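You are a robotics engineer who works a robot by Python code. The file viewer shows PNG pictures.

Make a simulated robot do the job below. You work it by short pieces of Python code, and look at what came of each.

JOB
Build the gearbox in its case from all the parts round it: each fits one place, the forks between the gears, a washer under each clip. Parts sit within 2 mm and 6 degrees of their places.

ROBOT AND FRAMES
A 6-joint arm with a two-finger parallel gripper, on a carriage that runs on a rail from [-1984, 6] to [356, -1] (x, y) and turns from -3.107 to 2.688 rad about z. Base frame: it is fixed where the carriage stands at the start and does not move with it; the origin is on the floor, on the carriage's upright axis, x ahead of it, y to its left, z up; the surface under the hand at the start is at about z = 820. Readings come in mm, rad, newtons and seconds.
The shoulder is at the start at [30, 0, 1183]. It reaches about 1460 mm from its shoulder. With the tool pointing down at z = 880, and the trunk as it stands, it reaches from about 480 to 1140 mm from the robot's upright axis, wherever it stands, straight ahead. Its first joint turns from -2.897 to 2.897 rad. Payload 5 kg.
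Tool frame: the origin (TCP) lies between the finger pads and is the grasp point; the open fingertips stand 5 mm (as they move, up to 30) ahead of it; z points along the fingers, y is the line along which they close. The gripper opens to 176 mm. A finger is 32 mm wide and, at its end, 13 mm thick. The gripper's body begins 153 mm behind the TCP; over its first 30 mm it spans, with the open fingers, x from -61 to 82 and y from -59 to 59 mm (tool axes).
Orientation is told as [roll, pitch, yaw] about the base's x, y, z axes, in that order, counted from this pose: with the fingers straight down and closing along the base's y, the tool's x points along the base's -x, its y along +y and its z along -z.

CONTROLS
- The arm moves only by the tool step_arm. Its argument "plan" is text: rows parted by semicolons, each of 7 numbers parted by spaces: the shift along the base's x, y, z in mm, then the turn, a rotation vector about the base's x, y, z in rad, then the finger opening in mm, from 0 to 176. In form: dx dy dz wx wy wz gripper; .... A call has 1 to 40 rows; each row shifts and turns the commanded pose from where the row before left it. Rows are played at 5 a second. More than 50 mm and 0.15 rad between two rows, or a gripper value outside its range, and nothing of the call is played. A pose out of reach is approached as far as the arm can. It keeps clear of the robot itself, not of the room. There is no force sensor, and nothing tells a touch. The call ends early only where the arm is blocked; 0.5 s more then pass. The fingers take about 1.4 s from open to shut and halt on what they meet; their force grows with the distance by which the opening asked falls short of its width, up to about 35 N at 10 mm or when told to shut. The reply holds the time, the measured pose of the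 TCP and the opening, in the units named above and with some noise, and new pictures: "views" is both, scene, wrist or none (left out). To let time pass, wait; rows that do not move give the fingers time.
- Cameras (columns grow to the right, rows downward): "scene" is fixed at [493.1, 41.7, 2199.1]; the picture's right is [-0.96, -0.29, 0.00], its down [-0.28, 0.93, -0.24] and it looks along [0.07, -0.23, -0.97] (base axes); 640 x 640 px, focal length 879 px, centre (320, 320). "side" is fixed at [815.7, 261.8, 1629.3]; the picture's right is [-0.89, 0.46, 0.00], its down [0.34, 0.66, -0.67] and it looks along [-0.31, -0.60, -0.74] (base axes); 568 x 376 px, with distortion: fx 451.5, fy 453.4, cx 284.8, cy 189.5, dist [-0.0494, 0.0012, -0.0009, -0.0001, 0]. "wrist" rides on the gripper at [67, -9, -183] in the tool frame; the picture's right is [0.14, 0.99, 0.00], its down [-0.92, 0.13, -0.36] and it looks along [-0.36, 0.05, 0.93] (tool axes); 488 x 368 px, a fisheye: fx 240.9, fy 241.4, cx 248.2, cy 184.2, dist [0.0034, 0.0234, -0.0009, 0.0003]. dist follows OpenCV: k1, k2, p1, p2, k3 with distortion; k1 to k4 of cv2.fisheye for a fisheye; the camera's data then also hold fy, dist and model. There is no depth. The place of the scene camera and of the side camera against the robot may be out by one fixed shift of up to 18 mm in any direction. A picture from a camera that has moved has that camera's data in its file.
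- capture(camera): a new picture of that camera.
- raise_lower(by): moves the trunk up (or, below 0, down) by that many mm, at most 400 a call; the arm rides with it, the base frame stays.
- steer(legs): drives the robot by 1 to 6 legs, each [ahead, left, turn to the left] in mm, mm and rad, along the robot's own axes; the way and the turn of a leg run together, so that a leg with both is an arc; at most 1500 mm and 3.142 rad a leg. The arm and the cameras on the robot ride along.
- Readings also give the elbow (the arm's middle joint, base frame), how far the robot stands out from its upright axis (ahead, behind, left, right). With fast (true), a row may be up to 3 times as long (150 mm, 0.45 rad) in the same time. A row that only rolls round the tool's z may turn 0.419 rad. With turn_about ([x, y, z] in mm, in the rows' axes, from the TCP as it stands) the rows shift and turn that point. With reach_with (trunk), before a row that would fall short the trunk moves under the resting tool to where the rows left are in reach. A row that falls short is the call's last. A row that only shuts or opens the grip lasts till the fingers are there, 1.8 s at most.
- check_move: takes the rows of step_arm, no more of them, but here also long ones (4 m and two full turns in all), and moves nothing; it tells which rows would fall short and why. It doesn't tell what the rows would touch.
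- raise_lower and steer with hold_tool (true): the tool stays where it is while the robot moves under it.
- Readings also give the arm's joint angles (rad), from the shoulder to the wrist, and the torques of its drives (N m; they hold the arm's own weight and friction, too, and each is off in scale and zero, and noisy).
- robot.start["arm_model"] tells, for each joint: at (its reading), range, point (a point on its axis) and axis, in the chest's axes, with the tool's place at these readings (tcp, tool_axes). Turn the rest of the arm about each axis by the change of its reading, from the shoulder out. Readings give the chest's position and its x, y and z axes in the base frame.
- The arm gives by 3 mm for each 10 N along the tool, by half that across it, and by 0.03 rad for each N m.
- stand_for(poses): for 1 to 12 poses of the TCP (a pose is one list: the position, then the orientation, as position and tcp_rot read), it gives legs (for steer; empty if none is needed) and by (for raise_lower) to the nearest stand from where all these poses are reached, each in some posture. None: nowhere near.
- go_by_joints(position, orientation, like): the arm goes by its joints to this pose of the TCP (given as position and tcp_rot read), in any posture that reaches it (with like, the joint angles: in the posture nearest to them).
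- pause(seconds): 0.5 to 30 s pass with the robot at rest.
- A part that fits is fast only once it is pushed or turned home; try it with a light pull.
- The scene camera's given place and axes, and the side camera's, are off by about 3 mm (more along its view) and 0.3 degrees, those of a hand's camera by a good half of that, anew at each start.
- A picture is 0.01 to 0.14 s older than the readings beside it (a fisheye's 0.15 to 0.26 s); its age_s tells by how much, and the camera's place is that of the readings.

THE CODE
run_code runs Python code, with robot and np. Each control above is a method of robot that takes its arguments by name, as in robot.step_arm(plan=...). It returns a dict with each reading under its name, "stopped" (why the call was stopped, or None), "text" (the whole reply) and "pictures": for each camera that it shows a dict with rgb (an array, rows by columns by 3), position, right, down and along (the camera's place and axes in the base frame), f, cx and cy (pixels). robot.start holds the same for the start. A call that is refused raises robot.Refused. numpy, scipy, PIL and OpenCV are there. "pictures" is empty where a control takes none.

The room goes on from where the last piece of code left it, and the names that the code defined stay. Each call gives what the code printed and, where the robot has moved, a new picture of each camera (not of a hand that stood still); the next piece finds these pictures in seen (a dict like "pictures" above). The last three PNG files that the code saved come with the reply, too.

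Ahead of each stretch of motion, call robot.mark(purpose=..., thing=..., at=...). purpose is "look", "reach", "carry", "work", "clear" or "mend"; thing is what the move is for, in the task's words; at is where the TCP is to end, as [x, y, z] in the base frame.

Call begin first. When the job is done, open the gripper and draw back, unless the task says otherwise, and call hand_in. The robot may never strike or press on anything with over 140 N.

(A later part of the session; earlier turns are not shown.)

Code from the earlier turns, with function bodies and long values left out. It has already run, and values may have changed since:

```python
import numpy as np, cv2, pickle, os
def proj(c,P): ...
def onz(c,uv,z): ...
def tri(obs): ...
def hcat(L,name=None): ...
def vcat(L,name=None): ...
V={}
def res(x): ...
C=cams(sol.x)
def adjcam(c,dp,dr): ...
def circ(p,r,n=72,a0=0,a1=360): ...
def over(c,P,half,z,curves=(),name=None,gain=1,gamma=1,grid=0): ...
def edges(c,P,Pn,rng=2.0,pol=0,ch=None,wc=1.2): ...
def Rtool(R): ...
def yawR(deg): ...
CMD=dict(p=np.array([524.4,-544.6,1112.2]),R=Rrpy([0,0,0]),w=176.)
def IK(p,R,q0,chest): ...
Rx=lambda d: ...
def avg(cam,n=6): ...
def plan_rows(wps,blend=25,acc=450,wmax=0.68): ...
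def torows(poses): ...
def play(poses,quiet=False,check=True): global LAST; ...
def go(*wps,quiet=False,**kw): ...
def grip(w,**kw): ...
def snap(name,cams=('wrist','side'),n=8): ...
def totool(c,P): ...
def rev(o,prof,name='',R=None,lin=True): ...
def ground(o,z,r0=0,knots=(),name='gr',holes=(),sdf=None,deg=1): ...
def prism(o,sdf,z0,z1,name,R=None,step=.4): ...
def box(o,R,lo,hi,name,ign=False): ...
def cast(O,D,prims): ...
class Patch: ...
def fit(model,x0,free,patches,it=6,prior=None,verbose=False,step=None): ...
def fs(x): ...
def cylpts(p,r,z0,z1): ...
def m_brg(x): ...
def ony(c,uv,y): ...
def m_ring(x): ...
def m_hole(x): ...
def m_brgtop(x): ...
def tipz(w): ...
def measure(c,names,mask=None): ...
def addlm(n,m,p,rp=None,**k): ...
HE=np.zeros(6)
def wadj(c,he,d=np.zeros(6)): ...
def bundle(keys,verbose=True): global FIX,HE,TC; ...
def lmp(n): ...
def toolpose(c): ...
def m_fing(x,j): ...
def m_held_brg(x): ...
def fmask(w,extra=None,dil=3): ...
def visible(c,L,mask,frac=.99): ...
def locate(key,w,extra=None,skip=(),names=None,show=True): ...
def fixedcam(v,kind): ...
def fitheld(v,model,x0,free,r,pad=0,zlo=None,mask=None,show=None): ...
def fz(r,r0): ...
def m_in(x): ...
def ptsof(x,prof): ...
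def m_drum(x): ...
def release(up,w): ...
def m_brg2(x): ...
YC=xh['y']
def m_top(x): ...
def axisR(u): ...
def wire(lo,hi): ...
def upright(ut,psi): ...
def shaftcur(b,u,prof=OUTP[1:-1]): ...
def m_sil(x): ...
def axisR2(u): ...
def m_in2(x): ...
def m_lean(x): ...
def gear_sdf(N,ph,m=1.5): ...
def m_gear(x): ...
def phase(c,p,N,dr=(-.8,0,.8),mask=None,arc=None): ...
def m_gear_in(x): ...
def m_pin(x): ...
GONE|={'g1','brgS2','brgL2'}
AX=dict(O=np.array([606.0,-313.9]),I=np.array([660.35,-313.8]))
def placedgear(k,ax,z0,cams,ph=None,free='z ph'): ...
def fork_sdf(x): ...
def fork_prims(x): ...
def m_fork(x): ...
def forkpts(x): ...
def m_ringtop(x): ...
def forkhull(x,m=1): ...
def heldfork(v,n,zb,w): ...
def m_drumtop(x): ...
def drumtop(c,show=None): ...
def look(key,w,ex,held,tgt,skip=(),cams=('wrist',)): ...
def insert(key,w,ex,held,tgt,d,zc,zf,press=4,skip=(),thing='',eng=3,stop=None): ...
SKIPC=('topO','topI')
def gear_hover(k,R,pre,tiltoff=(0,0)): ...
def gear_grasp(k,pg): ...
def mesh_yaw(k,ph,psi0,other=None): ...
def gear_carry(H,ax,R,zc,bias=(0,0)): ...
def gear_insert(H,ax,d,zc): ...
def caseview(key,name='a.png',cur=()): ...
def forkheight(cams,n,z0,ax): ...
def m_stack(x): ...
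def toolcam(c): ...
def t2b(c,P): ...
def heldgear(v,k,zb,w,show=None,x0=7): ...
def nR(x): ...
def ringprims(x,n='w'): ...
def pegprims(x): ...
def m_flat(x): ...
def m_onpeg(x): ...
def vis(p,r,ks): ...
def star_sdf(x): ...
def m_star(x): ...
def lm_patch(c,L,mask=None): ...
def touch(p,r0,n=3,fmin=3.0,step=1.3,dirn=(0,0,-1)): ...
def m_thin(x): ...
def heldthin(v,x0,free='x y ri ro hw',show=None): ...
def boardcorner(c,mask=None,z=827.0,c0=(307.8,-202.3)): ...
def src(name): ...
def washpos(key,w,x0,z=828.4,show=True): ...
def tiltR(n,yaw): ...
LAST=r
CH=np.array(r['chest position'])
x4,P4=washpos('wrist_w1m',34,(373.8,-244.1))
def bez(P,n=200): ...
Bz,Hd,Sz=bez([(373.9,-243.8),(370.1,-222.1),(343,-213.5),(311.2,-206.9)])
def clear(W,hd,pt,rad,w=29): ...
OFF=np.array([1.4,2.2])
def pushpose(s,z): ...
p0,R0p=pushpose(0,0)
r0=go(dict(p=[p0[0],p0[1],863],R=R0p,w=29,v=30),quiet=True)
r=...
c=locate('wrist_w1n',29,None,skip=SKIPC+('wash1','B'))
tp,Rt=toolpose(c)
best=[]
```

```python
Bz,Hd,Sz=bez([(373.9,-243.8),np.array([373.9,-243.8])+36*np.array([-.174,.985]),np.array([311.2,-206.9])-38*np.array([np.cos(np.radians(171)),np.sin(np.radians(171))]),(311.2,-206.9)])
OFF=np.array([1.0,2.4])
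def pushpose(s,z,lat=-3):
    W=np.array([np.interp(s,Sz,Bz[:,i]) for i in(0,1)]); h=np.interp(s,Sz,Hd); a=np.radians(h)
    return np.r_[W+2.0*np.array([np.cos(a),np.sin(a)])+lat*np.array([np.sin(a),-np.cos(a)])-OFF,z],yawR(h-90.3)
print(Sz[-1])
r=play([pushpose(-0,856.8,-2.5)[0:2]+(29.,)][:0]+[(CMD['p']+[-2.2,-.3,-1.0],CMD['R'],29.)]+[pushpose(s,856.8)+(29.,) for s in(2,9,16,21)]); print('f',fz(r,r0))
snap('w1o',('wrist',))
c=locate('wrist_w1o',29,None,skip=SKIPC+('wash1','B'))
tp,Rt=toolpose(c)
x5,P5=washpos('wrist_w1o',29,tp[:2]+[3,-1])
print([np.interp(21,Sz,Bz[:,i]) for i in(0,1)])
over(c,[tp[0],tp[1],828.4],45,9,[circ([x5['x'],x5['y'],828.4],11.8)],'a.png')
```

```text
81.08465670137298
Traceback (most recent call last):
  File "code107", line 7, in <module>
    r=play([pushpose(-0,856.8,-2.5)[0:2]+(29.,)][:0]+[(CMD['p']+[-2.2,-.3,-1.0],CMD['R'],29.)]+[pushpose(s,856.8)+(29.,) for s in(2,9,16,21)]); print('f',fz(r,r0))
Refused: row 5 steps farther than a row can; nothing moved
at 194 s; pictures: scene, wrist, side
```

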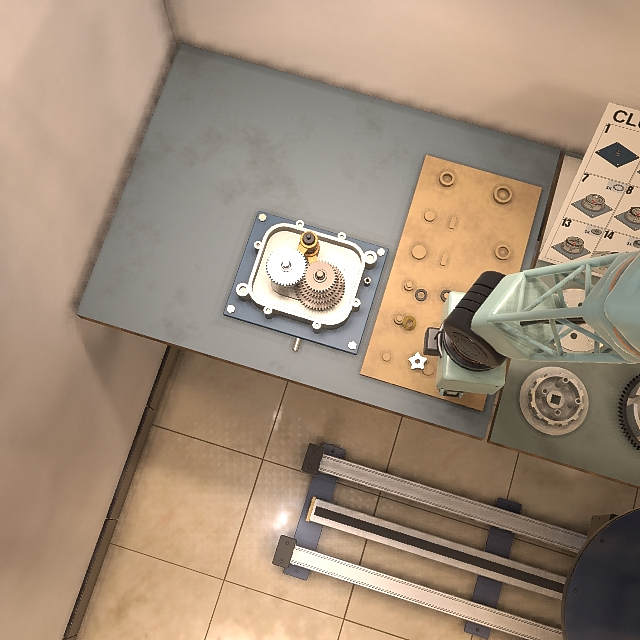

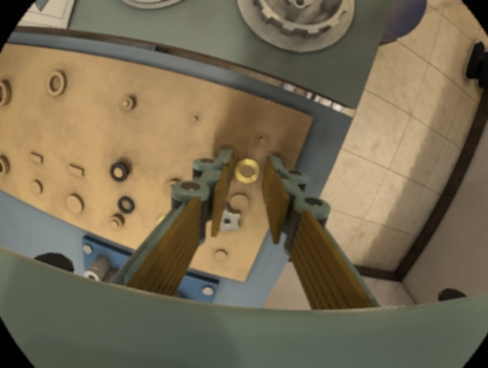

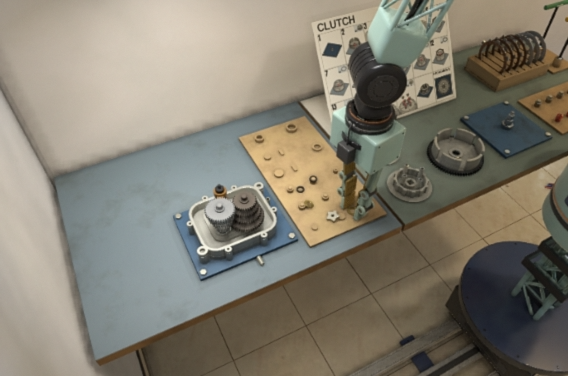

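```python
def pushrows(s0,s1,z,ds=8,dh=7.5):
    out=[];s=s0
    while s<s1-1e-6:
        n=min(s+ds,s1)
        while np.interp(n,Sz,Hd)-np.interp(s,Sz,Hd)>dh: n-=.1
        s=n; out.append(pushpose(s,z)+(29.,))
    return out
r=play([(CMD['p']+[-2.2,-.3,-1.0],CMD['R'],29.),pushpose(1,856.8)+(29.,)]+pushrows(1,20,856.8,7)); print('f',fz(r,r0))
snap('w1o',('wrist',))
c=locate('wrist_w1o',29,None,skip=SKIPC+('wash1','B'))
tp,Rt=toolpose(c)
x5,P5=washpos('wrist_w1o',29,tp[:2]+[3,-1])
print([np.interp(20,Sz,Bz[:,i]) for i in(0,1)])
over(c,[tp[0],tp[1],828.4],45,9,[circ([x5['x'],x5['y'],828.4],11.8)],'a.png')
```

```text
t 195.8 cmd [ 362.85 -227.31  856.8 ] err [1.4 1.5 1.6] rot(mrad) [-0.  2.  5.] w 28.9 tq [-4.97, -56.29, -0.33, -7.2, -0.15, 0.57, 0.48] chest z 1182.9
f 6.909985330397181
wrist_w1o resid clip1(0.6,-0.6) clip2(-0.1,0.1)
  tcp-cmd seen [0.79 2.94 0.95] rot [-0.4  2.   6.7]  read [1.45 1.51 1.6 ]  campose [1.43 2.23 1.31]
wrist_w1o x=368.86(0.08) y=-224.50(0.10) rms[5.6] in tool [-4.39 -2.92 29.34] tcp [ 363.65 -224.37  857.75]
[np.float64(367.4574275429737), np.float64(-224.99553176674112)]
at 196 s; pictures: scene, wrist, side, a.png
```

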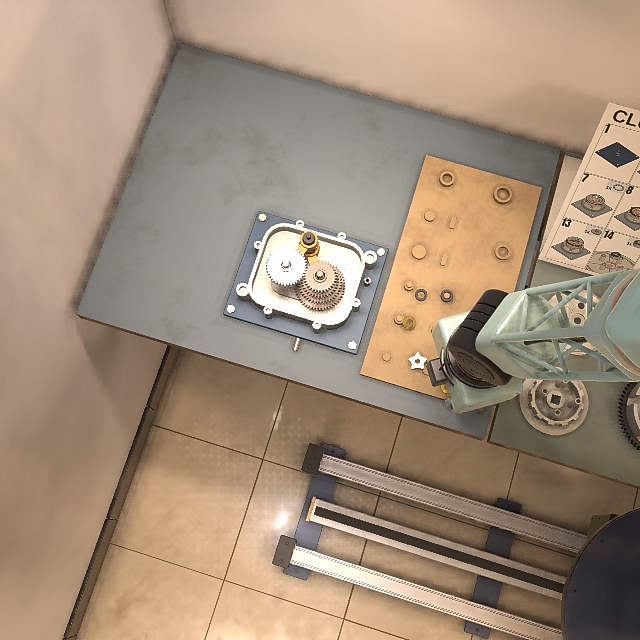

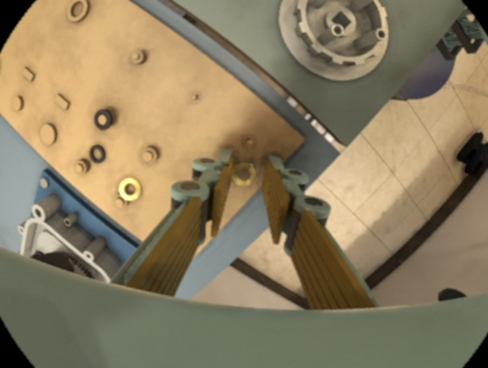

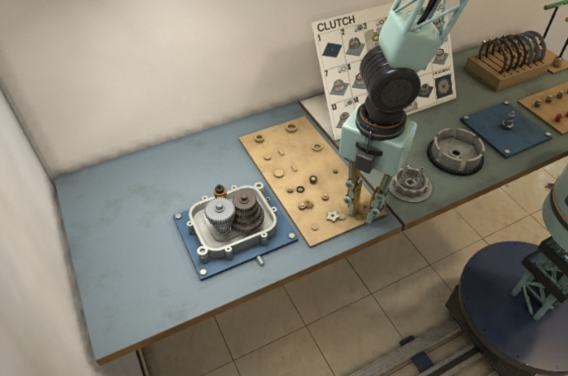

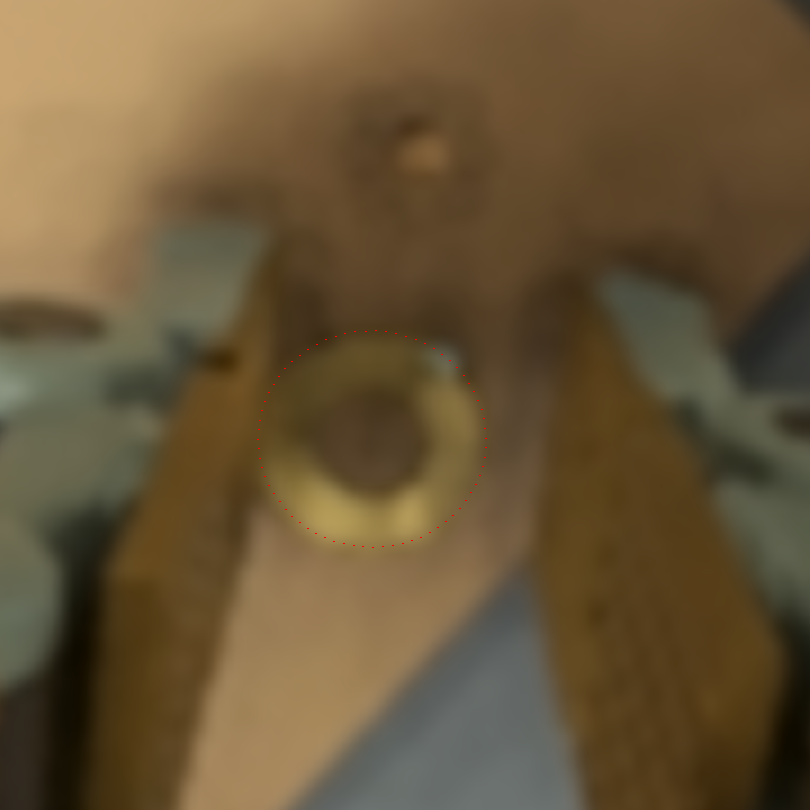

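```python
def pushpose(s,z,lat=-4.4):
    W=np.array([np.interp(s,Sz,Bz[:,i]) for i in(0,1)]); h=np.interp(s,Sz,Hd); a=np.radians(h)
    return np.r_[W+2.8*np.array([np.cos(a),np.sin(a)])+lat*np.array([np.sin(a),-np.cos(a)])-OFF,z],yawR(h-90.3)
OFF=np.array([1.0,2.9])
r=play(pushrows(20,60,857.0,9)+[pushpose(64,857.0)+(29.,)]); print('f',fz(r,r0))
snap('w1p',('wrist',))
c=locate('wrist_w1p',29,None,skip=SKIPC+('wash1',))
tp,Rt=toolpose(c)
x5,P5=washpos('wrist_w1p',29,(tp+Rt@[-4.4,-2.9,29])[:2])
print([np.interp(64,Sz,Bz[:,i]) for i in(0,1)]); bc=boardcorner(c,fmask(29)); print(bc)
over(c,[tp[0],tp[1],828.4],60,7,[circ([x5['x'],x5['y'],828.4],11.8),np.r_[np.linspace([bc[0],bc[1],827],[bc[0],bc[1]-60,827],60),np.linspace([bc[0],bc[1],827],[bc[0]+80,bc[1],827],80)]],'a.png')
```

```text
t 198.3 cmd [ 323.81 -216.12  857.  ] err [2.  2.6 0.7] rot(mrad) [-1.  2. 12.] w 28.9 tq [-2.97, -55.46, 0.04, -4.63, -1.3, 0.17, 1.01] chest z 1182.9
f 9.69566904215817
wrist_w1p resid clip1(0.1,-0.2) D(-0.0,0.1) s3(-2.0,0.0) star(-0.0,0.1)
  tcp-cmd seen [ 1.67  4.51 -0.69] rot [ 0.5  5.1 12.6]  read [1.99 2.62 0.7 ]  campose [ 2.22  3.22 -0.16]
wrist_w1p x=328.95(0.16) y=-206.87(0.10) rms[9.2] in tool [-5.11 -3.04 27.9 ] tcp [ 325.49 -211.61  856.31]
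[np.float64(328.1286258790376), np.float64(-209.19653569344598)]
  edge 0 36 [-0.77 -0.7  -0.61]
  edge 1 7 [-1.1  -0.82 -0.79]
[ 307.1  -203.12]
at 199 s; pictures: scene, wrist, side, a.png
```

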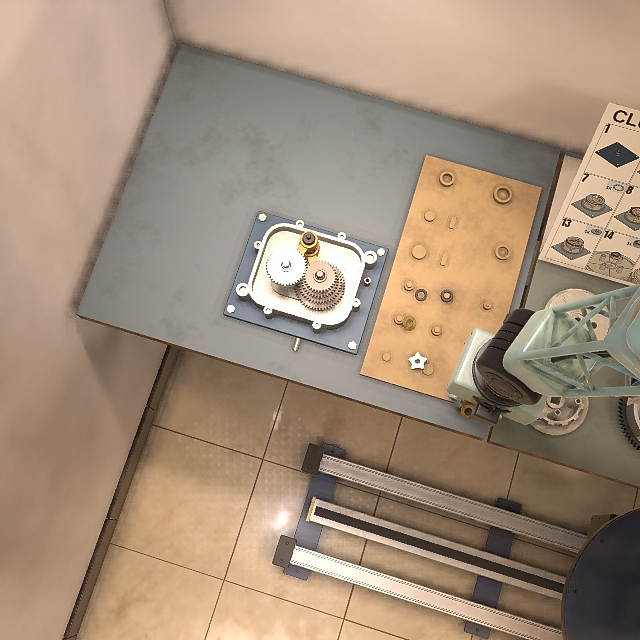

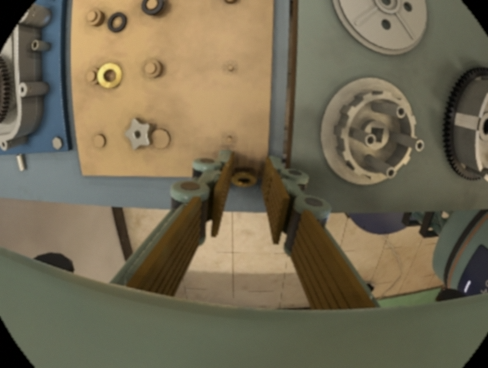

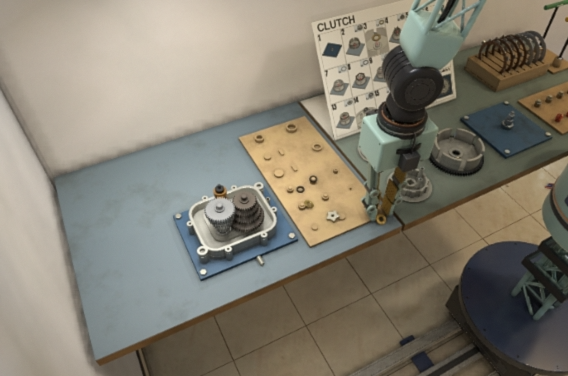

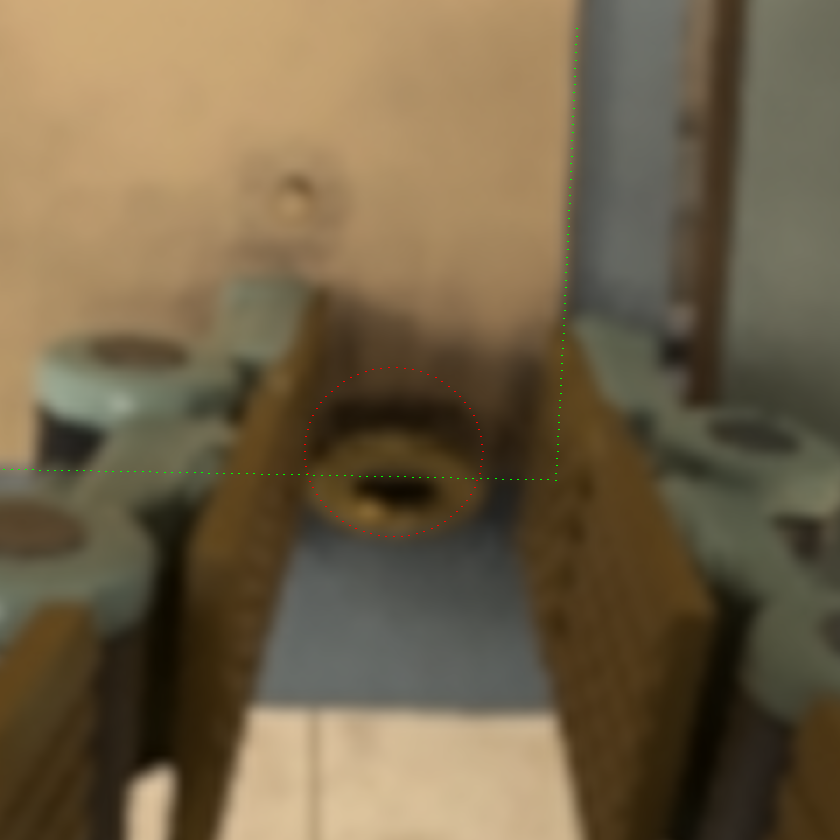

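```python
snap('w1p2',('side','scene'))
Dc=fixedcam(V['side_w1p2'],'side'); Sc=fixedcam(V['scene_w1p2'],'scene')
hcat([over(Dc,[329,-203,827],25,10),over(Sc,[329,-203,827],30,8.3)],'a.png')
over(c,[329,-203,827],22,20,[np.linspace([307,bc[1],827],[360,bc[1],827],60),np.linspace([307,bc[1],819.8],[360,bc[1],819.8],60)],'b.png',gain=1.8)
print(c['position'],tp,Rt)
```

```text
[ 327.22 -279.69 1039.43] [ 325.49 -211.61  856.31] [[-0.11 -0.99 -0.01]
 [-0.99  0.11  0.  ]
 [ 0.    0.01 -1.  ]]
at 199 s; pictures: a.png, b.png
```

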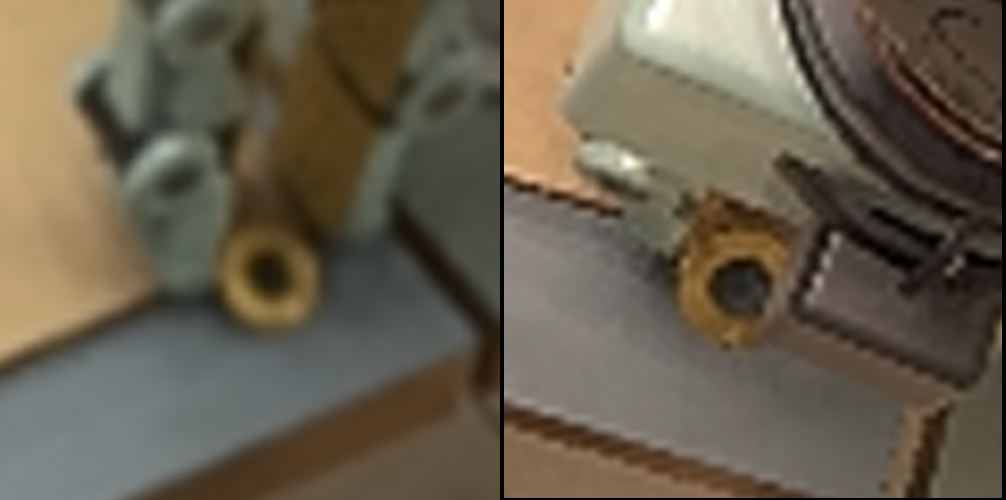

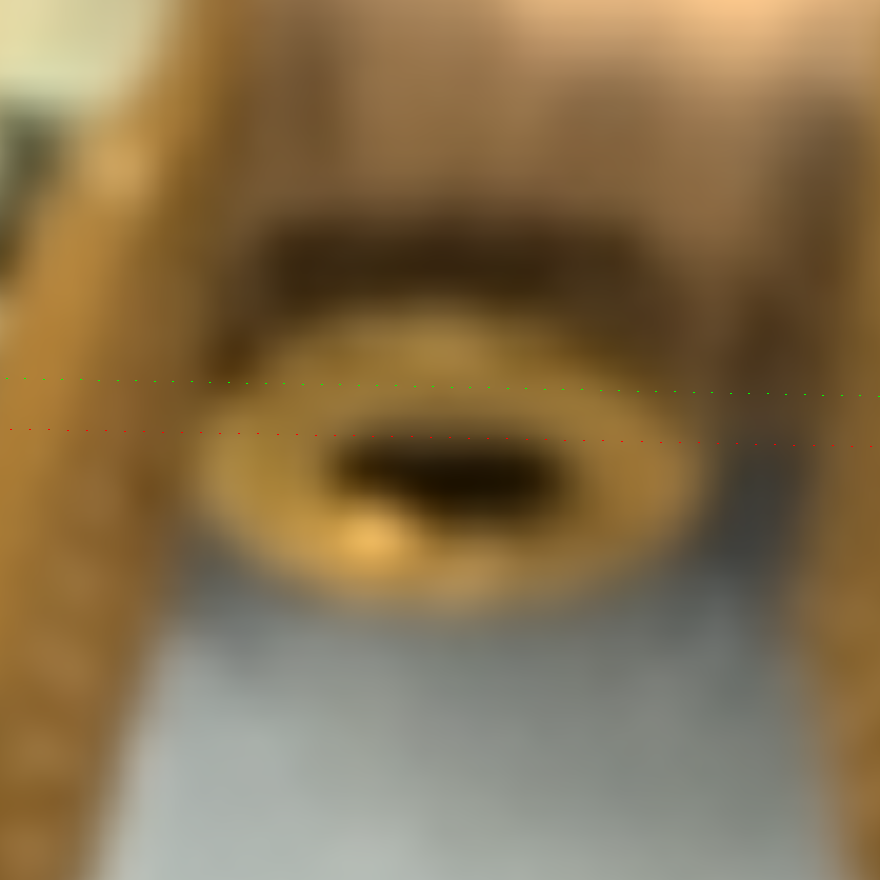

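```python
def m_lean(x): return ringprims(x)+ground([x['x'],x['y']],x['z']-8,0,[(x['ro'],4)],deg=2)
def ringcur(x,r=None,n=48):
    a=np.linspace(0,2*np.pi,n); r=r or x['ro']; return np.array([x['x'],x['y'],x['z']])+np.c_[r*np.cos(a),r*np.sin(a),0*a]@nR(x).T
xl=dict(x=329,y=-201,z=827.3,h=1.5,ri=5.9,ro=11.85,tx=-5.8,ty=0)
res={}
for nm,cam,mask in(('wrist',c,fmask(29,dil=2)),('side',Dc,None)):
    x=dict(xl)
    for k in range(3):
        P=Patch(cam,ringcur(x,13),pad=1,mask=mask); x=fit(m_lean,x,'x y tx ty' if nm=='wrist' else 'x y tx ty',[P],it=6)
    print(nm,fs(x)); res[nm]=(x,P,proj(cam,[x['x'],x['y'],x['z']]))
print(tri([(c,res['wrist'][2]),(Dc,res['side'][2])]))
vcat([res['wrist'][1].show(9),res['side'][1].show(14)],'a.png')
# does the side camera agree with the map here? board edge in the side picture
pts=np.linspace([365,-203,827],[430,-203,827],30); e,n_,st=edges(Dc,pts,pts+[0,1,0],3,1,ch=[-.5,-.5,-.5]); print(np.percentile(onz(Dc,e,827)[:,1],[15,50,85]))
```

```text
wrist x=328.48(0.12) y=-200.99(0.09) tx=-7.01(0.12) ty=0.21(0.21) rms[4.4]
side x=327.19(0.66) y=-202.13(0.60) tx=-7.99(0.69) ty=1.74(1.01) rms[9.9]
(array([ 328.28, -201.38,  828.73]), [array([0.2 , 0.14]), array([-0.1,  0. ])])
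[-202.75 -202.49 -202.49]
at 199 s; pictures: a.png
```

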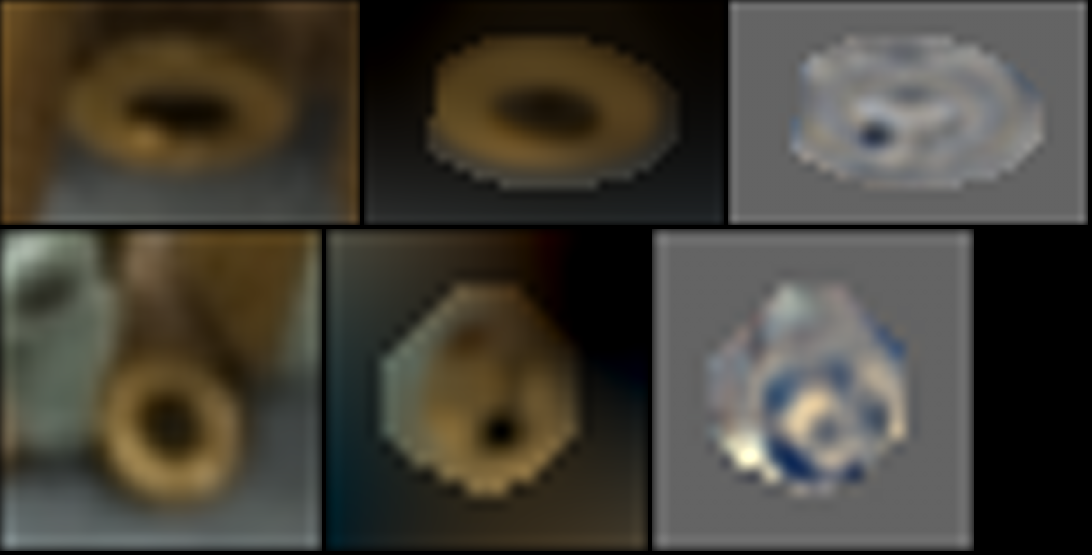

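```python
robot.mark(purpose="reach",thing="first washer",at=[329,-193,857])
p=CMD['p'].copy()
r0=go(dict(p=p+[2.0,0,2.5],w=33,v=20,b=1),dict(p=p+[4.0,18.9,4.0],R=yawR(89.5),v=45),quiet=True)
snap('w1q',('wrist',))
c=locate('wrist_w1q',33,None,skip=SKIPC+('wash1','s3'))
tp,Rt=toolpose(c)
x=dict(res['wrist'][0],z=828.6,y=-201.4)
for k in range(3):
    P=Patch(c,ringcur(x,13),pad=1,mask=fmask(33,dil=2)); x=fit(m_lean,x,'x y tx ty',[P],it=6)
print(fs(x),'tcp',tp,'yaw',np.degrees(np.arctan2(-Rt[0,1],Rt[1,1])),Rt[2]); xl=x
bc=boardcorner(c,fmask(33)); print(bc)
over(c,[329,-203,827],40,10,[ringcur(x),np.linspace([307,bc[1],827],[360,bc[1],827],60)],'a.png',gain=1.4)
```

```text
wrist_w1q resid D(-0.2,-0.5) star(2.6,0.4)
  tcp-cmd seen [ 0.75 -0.27 -0.  ] rot [-7.6  2.4  5.2]  read [ 1.19  2.12 -0.2 ]  campose [0.79 4.02 0.12]
x=329.51(0.20) y=-200.71(0.18) tx=-6.51(0.24) ty=3.23(0.38) rms[7.3] tcp [ 328.57 -197.5   861.  ] yaw 89.79954231578603 [ 0.01  0.   -1.  ]
  edge 0 42 [0.48 0.99 1.57]
  edge 1 18 [-0.63 -0.4   1.1 ]
[ 308.79 -202.7 ]
at 200 s; pictures: scene, wrist, side, a.png
```

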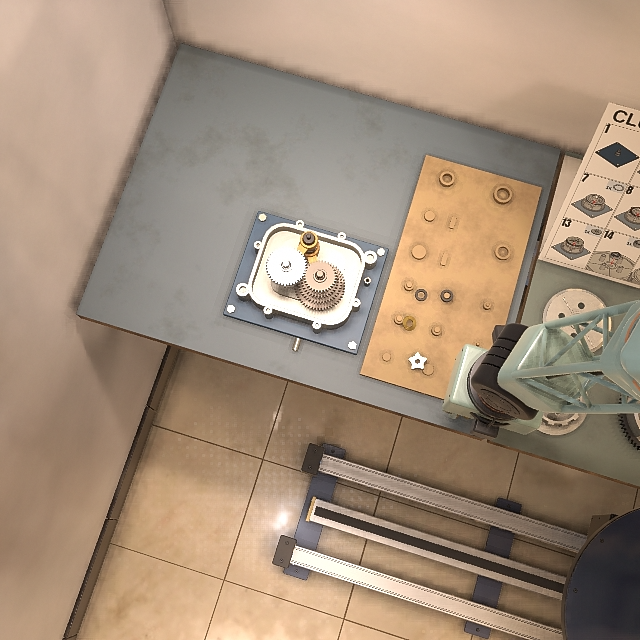

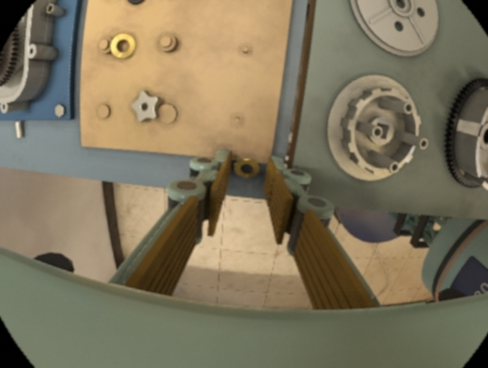

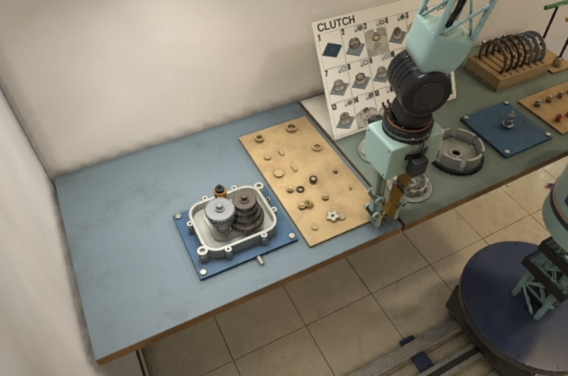

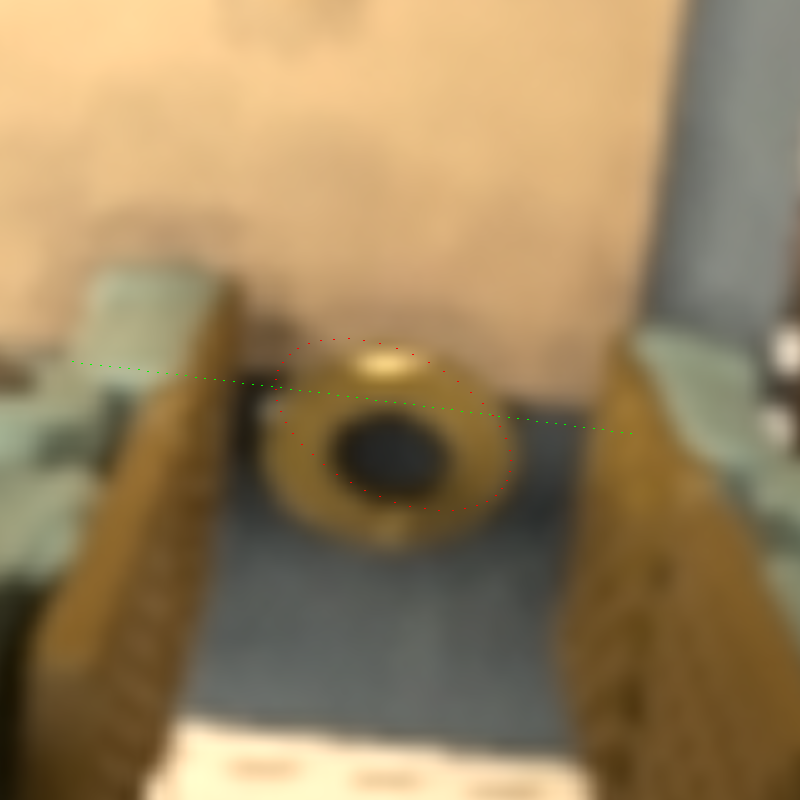

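```python
c0=wadj(V['wrist_w1q'],HE); m=fmask(33,dil=2)
bc=boardcorner(c0,m); print('corner in raw cam',bc, 'raw tcp',toolpose(c0)[0])
c=adjcam(c0,np.r_[np.array([307.2,-203.0])-bc,0],np.zeros(3)); C['wrist_w1q']=c; tp,Rt=toolpose(c); print('tcp',tp,tp-CMD['p'])
snap('w1q2',('side','scene'))
Dc=fixedcam(V['side_w1q2'],'side'); Sc=fixedcam(V['scene_w1q2'],'scene')
x=dict(xl,x=329,y=-196.5,z=826,tx=-4,ty=0)
for k in range(3):
    P=Patch(c,ringcur(x,13),pad=1,mask=m); x=fit(m_lean,x,'x y tx ty',[P],it=6)
print(fs(x)); xl=x
hcat([over(c,[329,-200,827],25,10,[ringcur(x),ringcur(x,5.9),np.linspace([307,-203,827],[360,-203,827],60)],gain=1.4),over(Dc,[329,-203,827],18,14,[ringcur(x)]),over(Sc,[329,-203,827],25,10,[ringcur(x)])],'a.png')
P.show(9).save('b.png')
```

```text
edge 0 45 [0.46 0.99 1.6 ]
  edge 1 6 [-2.19  1.65  2.57]
corner in raw cam [ 308.79 -200.65] raw tcp [ 328.61 -193.2   861.12]
tcp [ 327.01 -195.55  861.12] [-0.8   1.68  0.12]
x=327.69(0.09) y=-195.59(0.15) tx=-1.78(0.35) ty=-0.35(0.39) rms[6.6]
at 200 s; pictures: a.png, b.png
```

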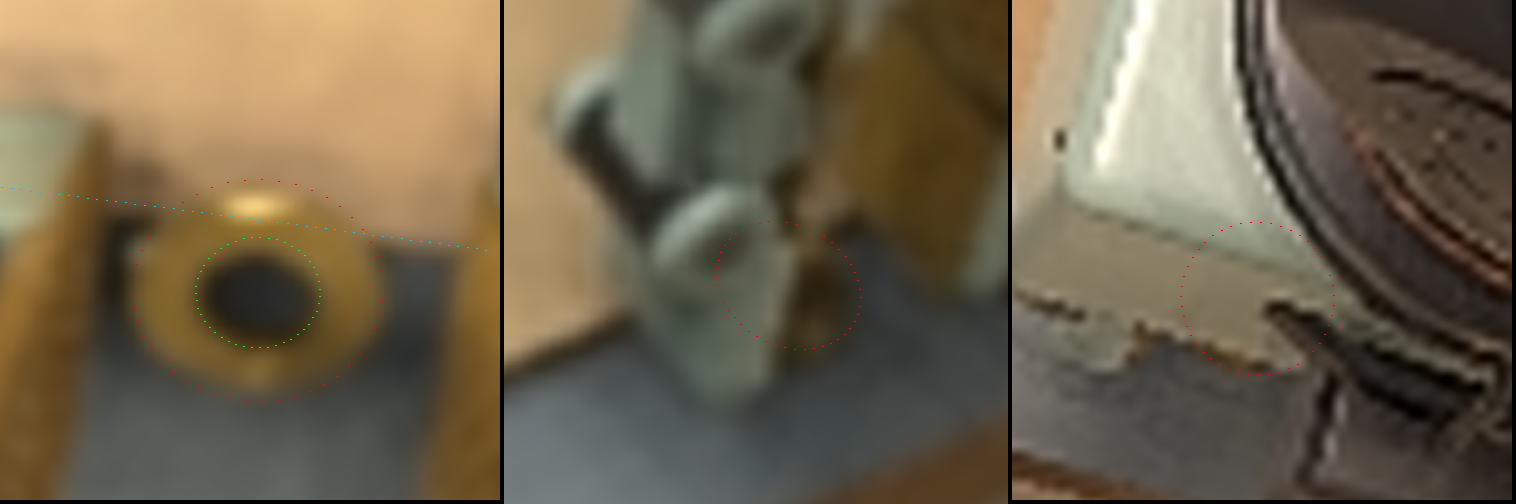

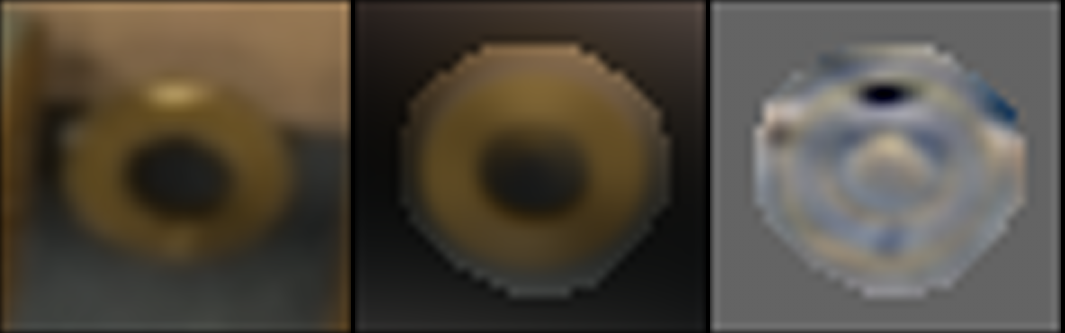

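```python
for xa,xb in((313,317),(385,420),(420,460),(460,500)):
    pts=np.linspace([xa,-202,827],[xb,-202,827],12); e,n_,st=edges(c,pts,pts+[0,1,0],4,1,ch=[-.6,0,.6]); print(xa,np.round(onz(c,e,827)[:,1],1),np.round(st.mean()))
for ya,yb in((-210,-230),(-230,-270),(-270,-320),(-320,-360)):
    pts=np.linspace([307,ya,827],[307,yb,827],12); e,n_,st=edges(c,pts,pts+[-1,0,0],4,1,ch=[-.6,0,.6]); print(ya,np.round(onz(c,e,827)[:,0],1),np.round(st.mean()))
tips=[np.array([[xx,YC+s*16.5,29.7] for xx in np.linspace(-16,16,33)]) for s in(-1,1)]
cur=[tp+t@Rt.T for t in tips]
over(c,[329,-200,827],32,14,cur+[np.linspace([307,-202,827],[360,-202,827],60)],'a.png',gain=1.5)
```

```text
313 [-202.2 -202.2 -202.2 -202.2 -202.2 -202.3 -202.4 -202.5 -202.6 -202.7 -202.7 -202.8] 7.0
385 [-201.1 -201.1 -201.1 -200.9 -200.9 -200.9 -200.7 -200.7 -200.8 -200.7 -200.5 -200.7] 13.0
420 [-200.7 -200.5 -200.5 -200.5 -200.3 -200.4 -200.3 -200.2 -200.1 -200.  -199.9 -199.9] 14.0
460 [-199.9 -199.8 -199.8 -199.8 -199.6 -199.6 -199.4 -199.4 -199.5 -199.4 -199.4 -199.2] 15.0
-210 [306.6 306.5 306.4 306.5 306.5 306.5 306.4 306.6 306.6 306.5 306.6 306.7] 10.0
-230 [306.7 306.8 307.  306.8 307.  306.9 307.  307.  307.1 307.2 307.2 307.4] 11.0
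-270 [307.4 307.4 307.4 307.5 307.6 307.5 307.7 307.7 307.9 308.  307.9 308. ] 12.0
-320 [308.  308.2 308.2 308.2 308.2 308.3 308.4 308.4 308.5 308.5 308.5 310.5] 11.0
at 200 s; pictures: a.png
```

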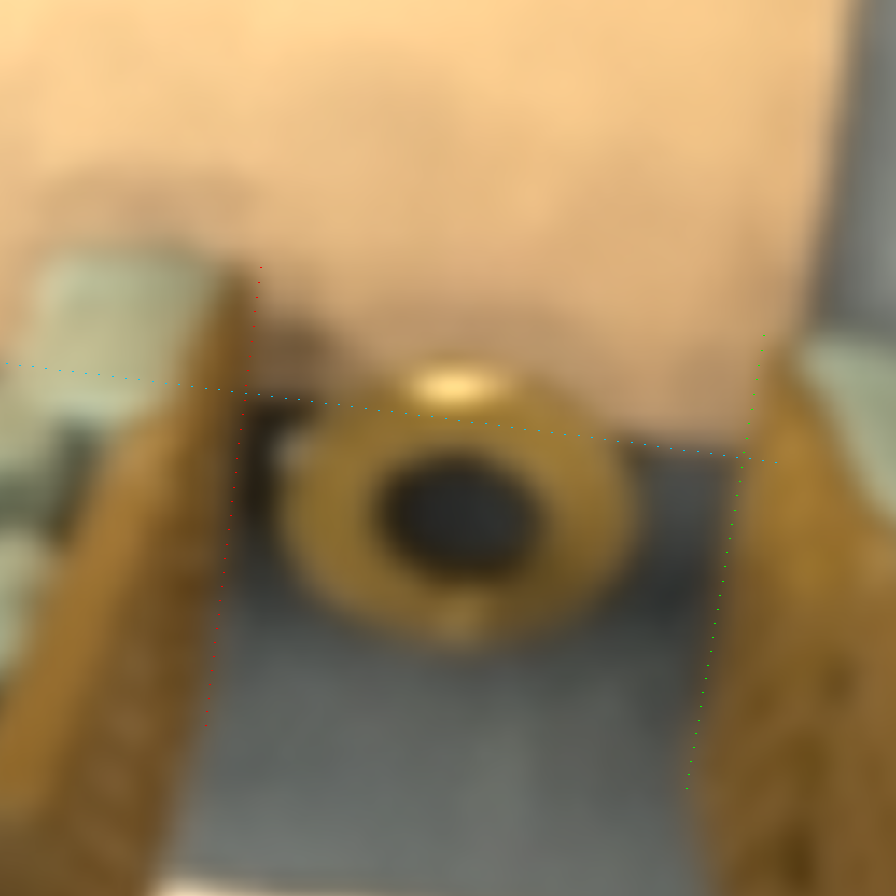

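```python
print('yaw',np.degrees(np.arctan2(-Rt[0,1],Rt[1,1])))
robot.mark(purpose="reach",thing="first washer",at=[329,-184,851])
p=CMD['p'].copy()
r0=go(dict(p=p+[1.3,12.0,-1],R=yawR(90.0),w=30,v=40),quiet=True)
snap('w1r',('wrist',))
def edgerel(key,w):
    c=wadj(V[key],HE); m=fmask(w,dil=2); tp,Rt=toolpose(c)
    pts=np.linspace([375,-201,827],[495,-201,827],40); e,n_,st=edges(c,pts,pts+[0,1,0],5,1,ch=[-.6,0,.6]); Q=onz(c,e,827); ok=m[np.round(e[:,1]).astype(int),np.round(e[:,0]).astype(int)]&(st>.5*np.median(st))
    k=np.polyfit(Q[ok,0],Q[ok,1],1); tip=tp+Rt@[0,YC,29.7]
    x=dict(xl,x=tip[0],y=np.polyval(k,tip[0])+6.5,z=825.7,tx=-3.9,ty=0)
    for i in range(3):
        P=Patch(c,ringcur(x,13),pad=1,mask=m); x=fit(m_lean,x,'x y',[P],it=6)
    print('edge slope',k[0],'edge y',np.polyval(k,tip[0]),'tip centre',tip,'corner gaps',[round((lambda q:q[1]-np.polyval(k,q[0]))(tp+Rt@[16,YC+s*(w/2+13),29.7]),2) for s in(-1,1)],'washer',fs(x),'in tool',Rt.T@(np.array([x['x'],x['y'],x['z']])-tp))
    over(c,[x['x'],x['y'],827],32,12,[ringcur(x),np.c_[np.linspace(300,360,60),np.polyval(k,np.linspace(300,360,60)),np.full(60,827)]],'a.png',gain=1.5); return c,x
c,x=edgerel('wrist_w1r',30); print(r0['position'],CMD['p'])
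```

```text
yaw 89.79758223065707
edge slope -0.0012056476527700331 edge y -202.14685303877405 tip centre [ 329.95 -182.06  828.82] corner gaps [np.float64(4.34), np.float64(3.84)] washer x=329.36(0.11) y=-195.00(0.14) rms[6.0] in tool [12.92  1.28 32.9 ]
[331.9, -182.9, 859.3] [ 329.11 -185.22  860.  ]
at 201 s; pictures: scene, wrist, side, a.png
```

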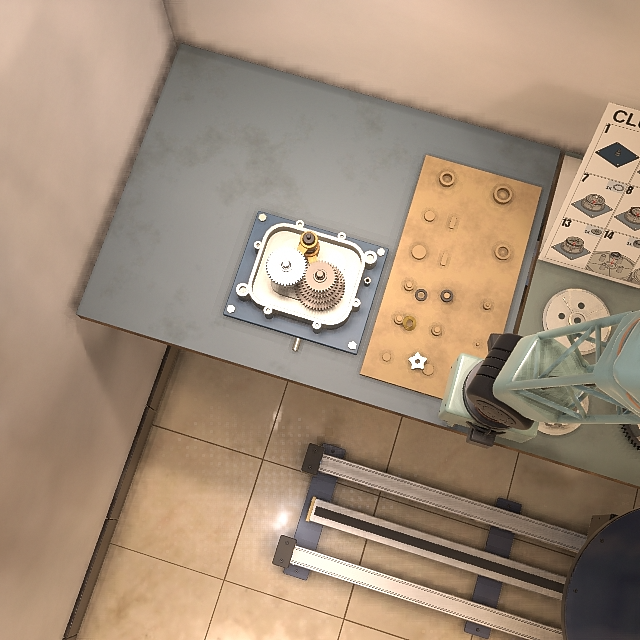

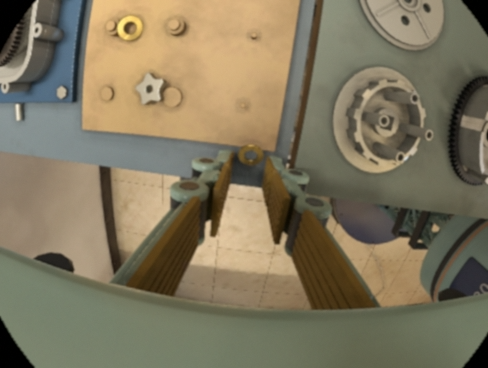

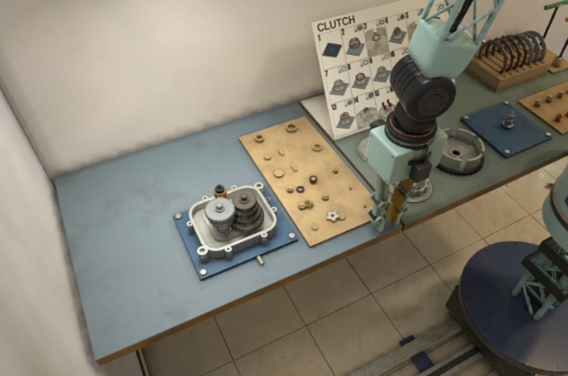

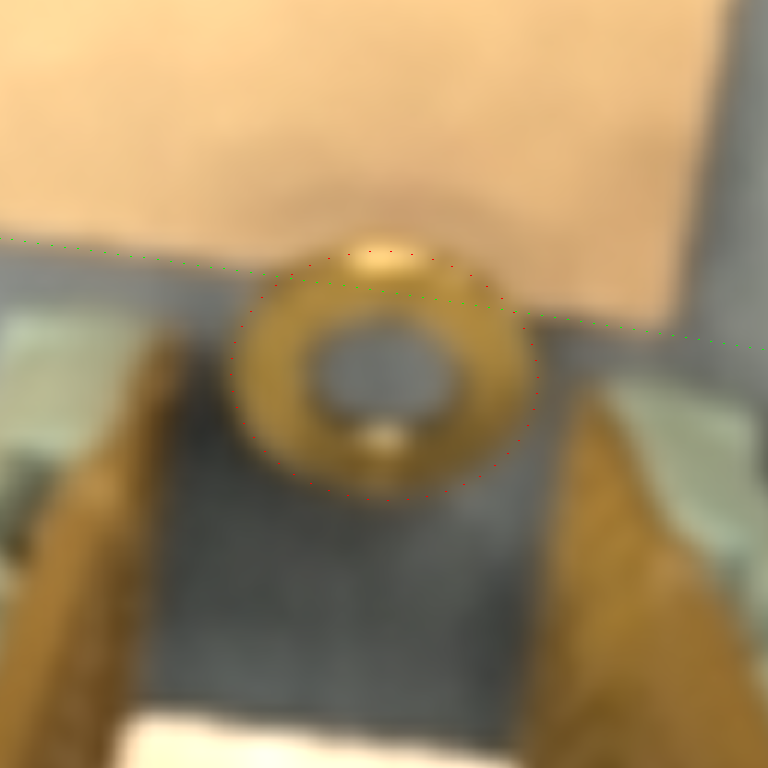

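```python
p=CMD['p'].copy()
r=go(dict(p=p+[-.6,-1.7,-1.5],v=20,b=1),dict(p=p+[-.6,-1.9,-7.5],v=20),quiet=True); f=fz(r,r0); print('f',f,r['position'])
snap('w1s',('wrist',)); c,x=edgerel('wrist_w1s',30)
d=toolpose(c)[1].T@(np.array([x['x'],x['y'],x['z']])-toolpose(c)[0])
if f<3 and 8<d[0]<12.5 and abs(d[1]-.6)<2 and d[2]<26.8:
    r=grip(20.5); snap('w1t',('wrist',)); c,x=edgerel('wrist_w1t',22)
```

```text
f 2.2744039818649266 [330.2, -184.6, 851.4]
edge slope -0.0024736725061853546 edge y -204.1133722596144 tip centre [ 329.05 -184.57  822.19] corner gaps [np.float64(3.78), np.float64(3.32)] washer x=328.29(0.11) y=-196.81(0.14) rms[6.1] in tool [12.25  1.43 26.23]
t 202.4 cmd [ 328.51 -187.12  852.5 ] err [ 1.6  2.4 -0.7] rot(mrad) [-4.  4.  4.] w 24.0 tq [-3.8, -56.96, -0.98, -7.1, -0.17, 0.31, 0.0] chest z 1182.9
edge slope -0.0033758416820281116 edge y -205.10561850332618 tip centre [ 330.1  -186.29  822.11] corner gaps [np.float64(3.02), np.float64(2.61)] washer x=330.07(0.14) y=-197.74(0.12) rms[5.3] in tool [11.47  0.69 26.16]
at 202 s; pictures: scene, wrist, side, a.png
```

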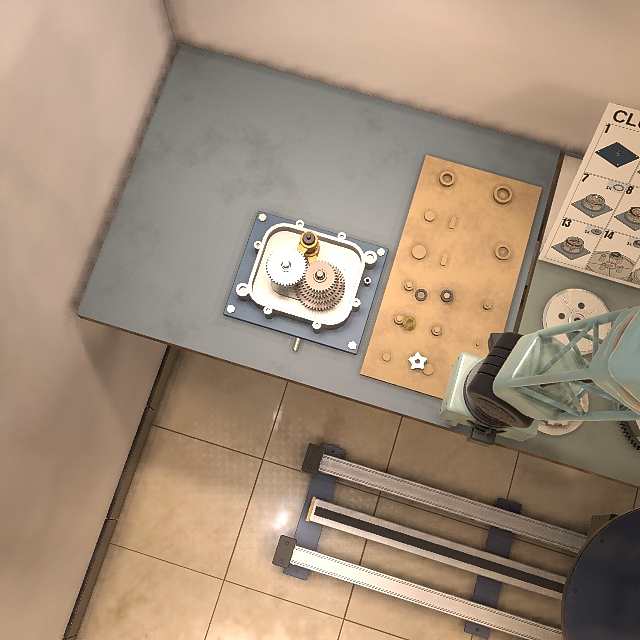

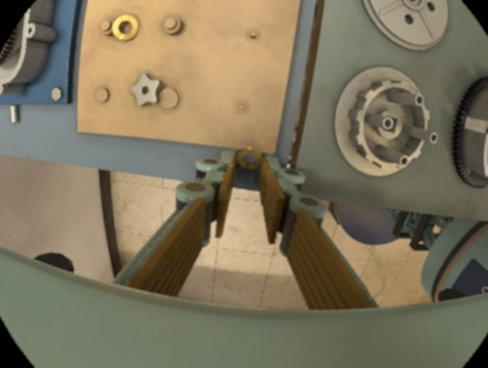

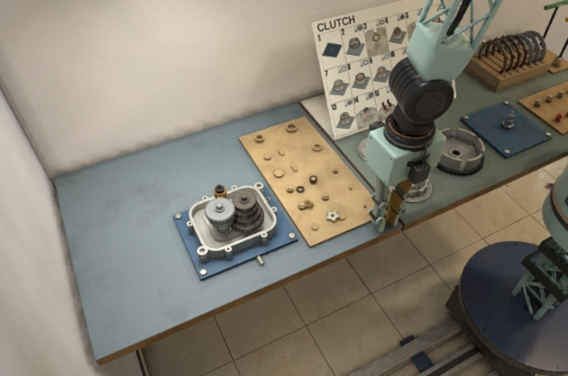

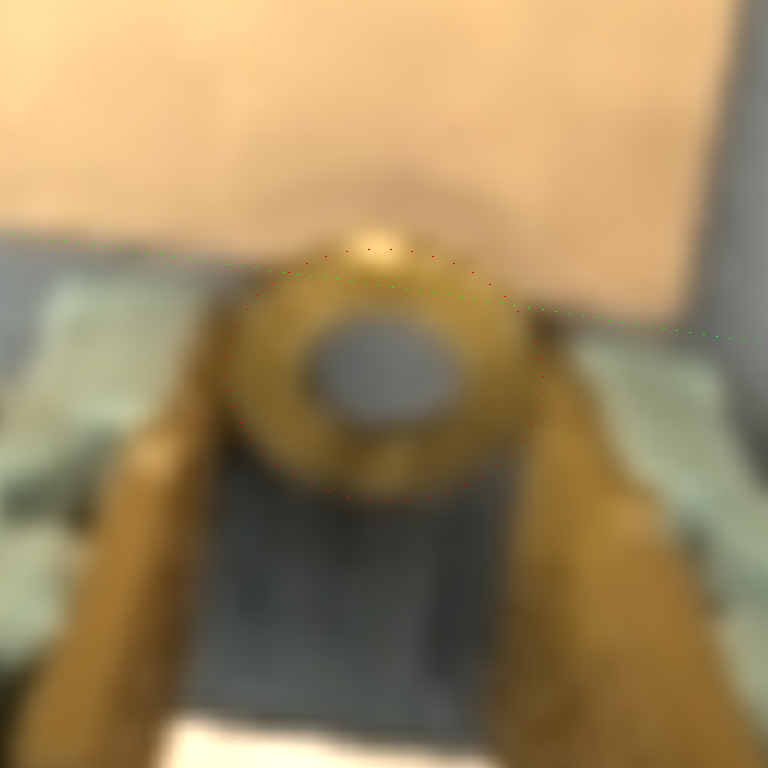

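```python
GONE.add('wash1')
HW1=np.array([11.5,.7,26.2])      # washer top centre in the tool frame
def tcp_for(P,R,h): return np.array(P,float)-Rtool(R)@h
Rp=Rx(22.3)*yawR(89.7)
OFF3=np.array([1.2,2.2,-1.0])
pt=tcp_for([*AX['O'],935.0],Rp,HW1)-OFF3; print(pt)
robot.mark(purpose="carry",thing="first washer",at=list(np.round(pt+OFF3-[0,0,13],1)))
p=CMD['p'].copy()
rows=plan_rows([dict(p=p+[0,3,30],v=70,b=14),dict(p=[520,-280,pt[2]+22],R=Rx(18)*yawR(89.7),v=240,b=60),dict(p=pt+[0,0,14],R=Rp,v=200,b=10),dict(p=pt,v=50)])
q=np.array(LAST['joint angles'])
for P_,R_,w_ in rows:
    q,e,m=IK(P_,R_,q,CH); print(np.round(P_),np.round(q,2),e,m)
r=play(rows)
snap('w1u',('wrist','side','scene'))
c=locate('wrist_w1u',24,None,skip=SKIPC)
Dc=fixedcam(V['side_w1u'],'side'); Sc=fixedcam(V['scene_w1u'],'scene')
tp,Rt=toolpose(c); wc=tp+Rt@HW1; print(wc)
cur=[circ(wc,11.9),circ(wc,5.9),circ([*AX['O'],928.4],5)]
hcat([over(c,wc,28,9,cur,gamma=.8),over(Dc,wc,18,14,cur),over(Sc,wc,25,10,cur)],'a.png')
```

```text
[ 605.56 -315.41  964.6 ]
[ 329. -186.  861.] [ 0.31  0.72  0.    2.2  -0.    0.22 -1.88] 0.0 0.366
[ 329. -185.  874.] [ 0.31  0.7   0.    2.2   0.    0.25 -1.88] 0.0 0.367
[ 335. -187.  885.] [ 0.31  0.68  0.    2.18  0.04  0.28 -1.92] 0.0 0.385
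[ 358. -199.  899.] [ 0.34  0.68  0.    2.11  0.13  0.37 -2.03] 0.0 0.454
[ 395. -217.  918.] [ 0.37  0.69  0.    2.    0.21  0.5  -2.13] 0.0 0.566
[ 433. -236.  939.] [ 0.4   0.71  0.    1.88  0.27  0.64 -2.19] 0.0 0.691
[ 471. -255.  960.] [ 0.43  0.75  0.    1.74  0.3   0.78 -2.23] 0.0 0.773
[ 509. -274.  977.] [ 0.45  0.79  0.    1.6   0.33  0.91 -2.25] 0.0 0.756
[ 544. -290.  983.] [ 0.46  0.84  0.    1.47  0.35  1.01 -2.25] 0.0 0.755
[ 579. -305.  981.] [ 0.47  0.9   0.    1.34  0.37  1.1  -2.24] 0.0 0.763
[ 602. -314.  979.] [ 0.48  0.94  0.    1.25  0.37  1.15 -2.23] 0.0 0.772
[ 606. -315.  972.] [ 0.48  0.96  0.    1.24  0.38  1.16 -2.23] 0.0 0.77
[ 606. -315.  965.] [ 0.48  0.96  0.    1.24  0.38  1.15 -2.24] 0.0 0.766
t 205.5 cmd [ 605.56 -315.41  964.6 ] err [1.9 1.8 0.7] rot(mrad) [-5.  4.  4.] w 24.0 tq [-5.68, -77.32, 1.12, -20.85, 0.85, 1.17, -0.1] chest z 1182.9
wrist_w1u resid clip1(-0.4,-0.0) A(0.2,0.6) B(-0.6,0.3) C(1.1,-5.2) boss1(-0.1,-0.1) boss2(0.2,-0.1) s1(-0.0,0.0) s2(0.1,-0.5) s3(-0.2,0.0) s4(-2.5,4.7) s6(0.2,-0.1) star(0.4,-0.1) clip2(0.1,0.0)
  tcp-cmd seen [1.58 1.98 0.32] rot [-5.5  4.2  5.8]  read [1.94 1.81 0.7 ]  campose [1.83 1.79 0.78]
[ 606.26 -314.28  936.33]
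at 205 s; pictures: scene, wrist, side, a.png
```

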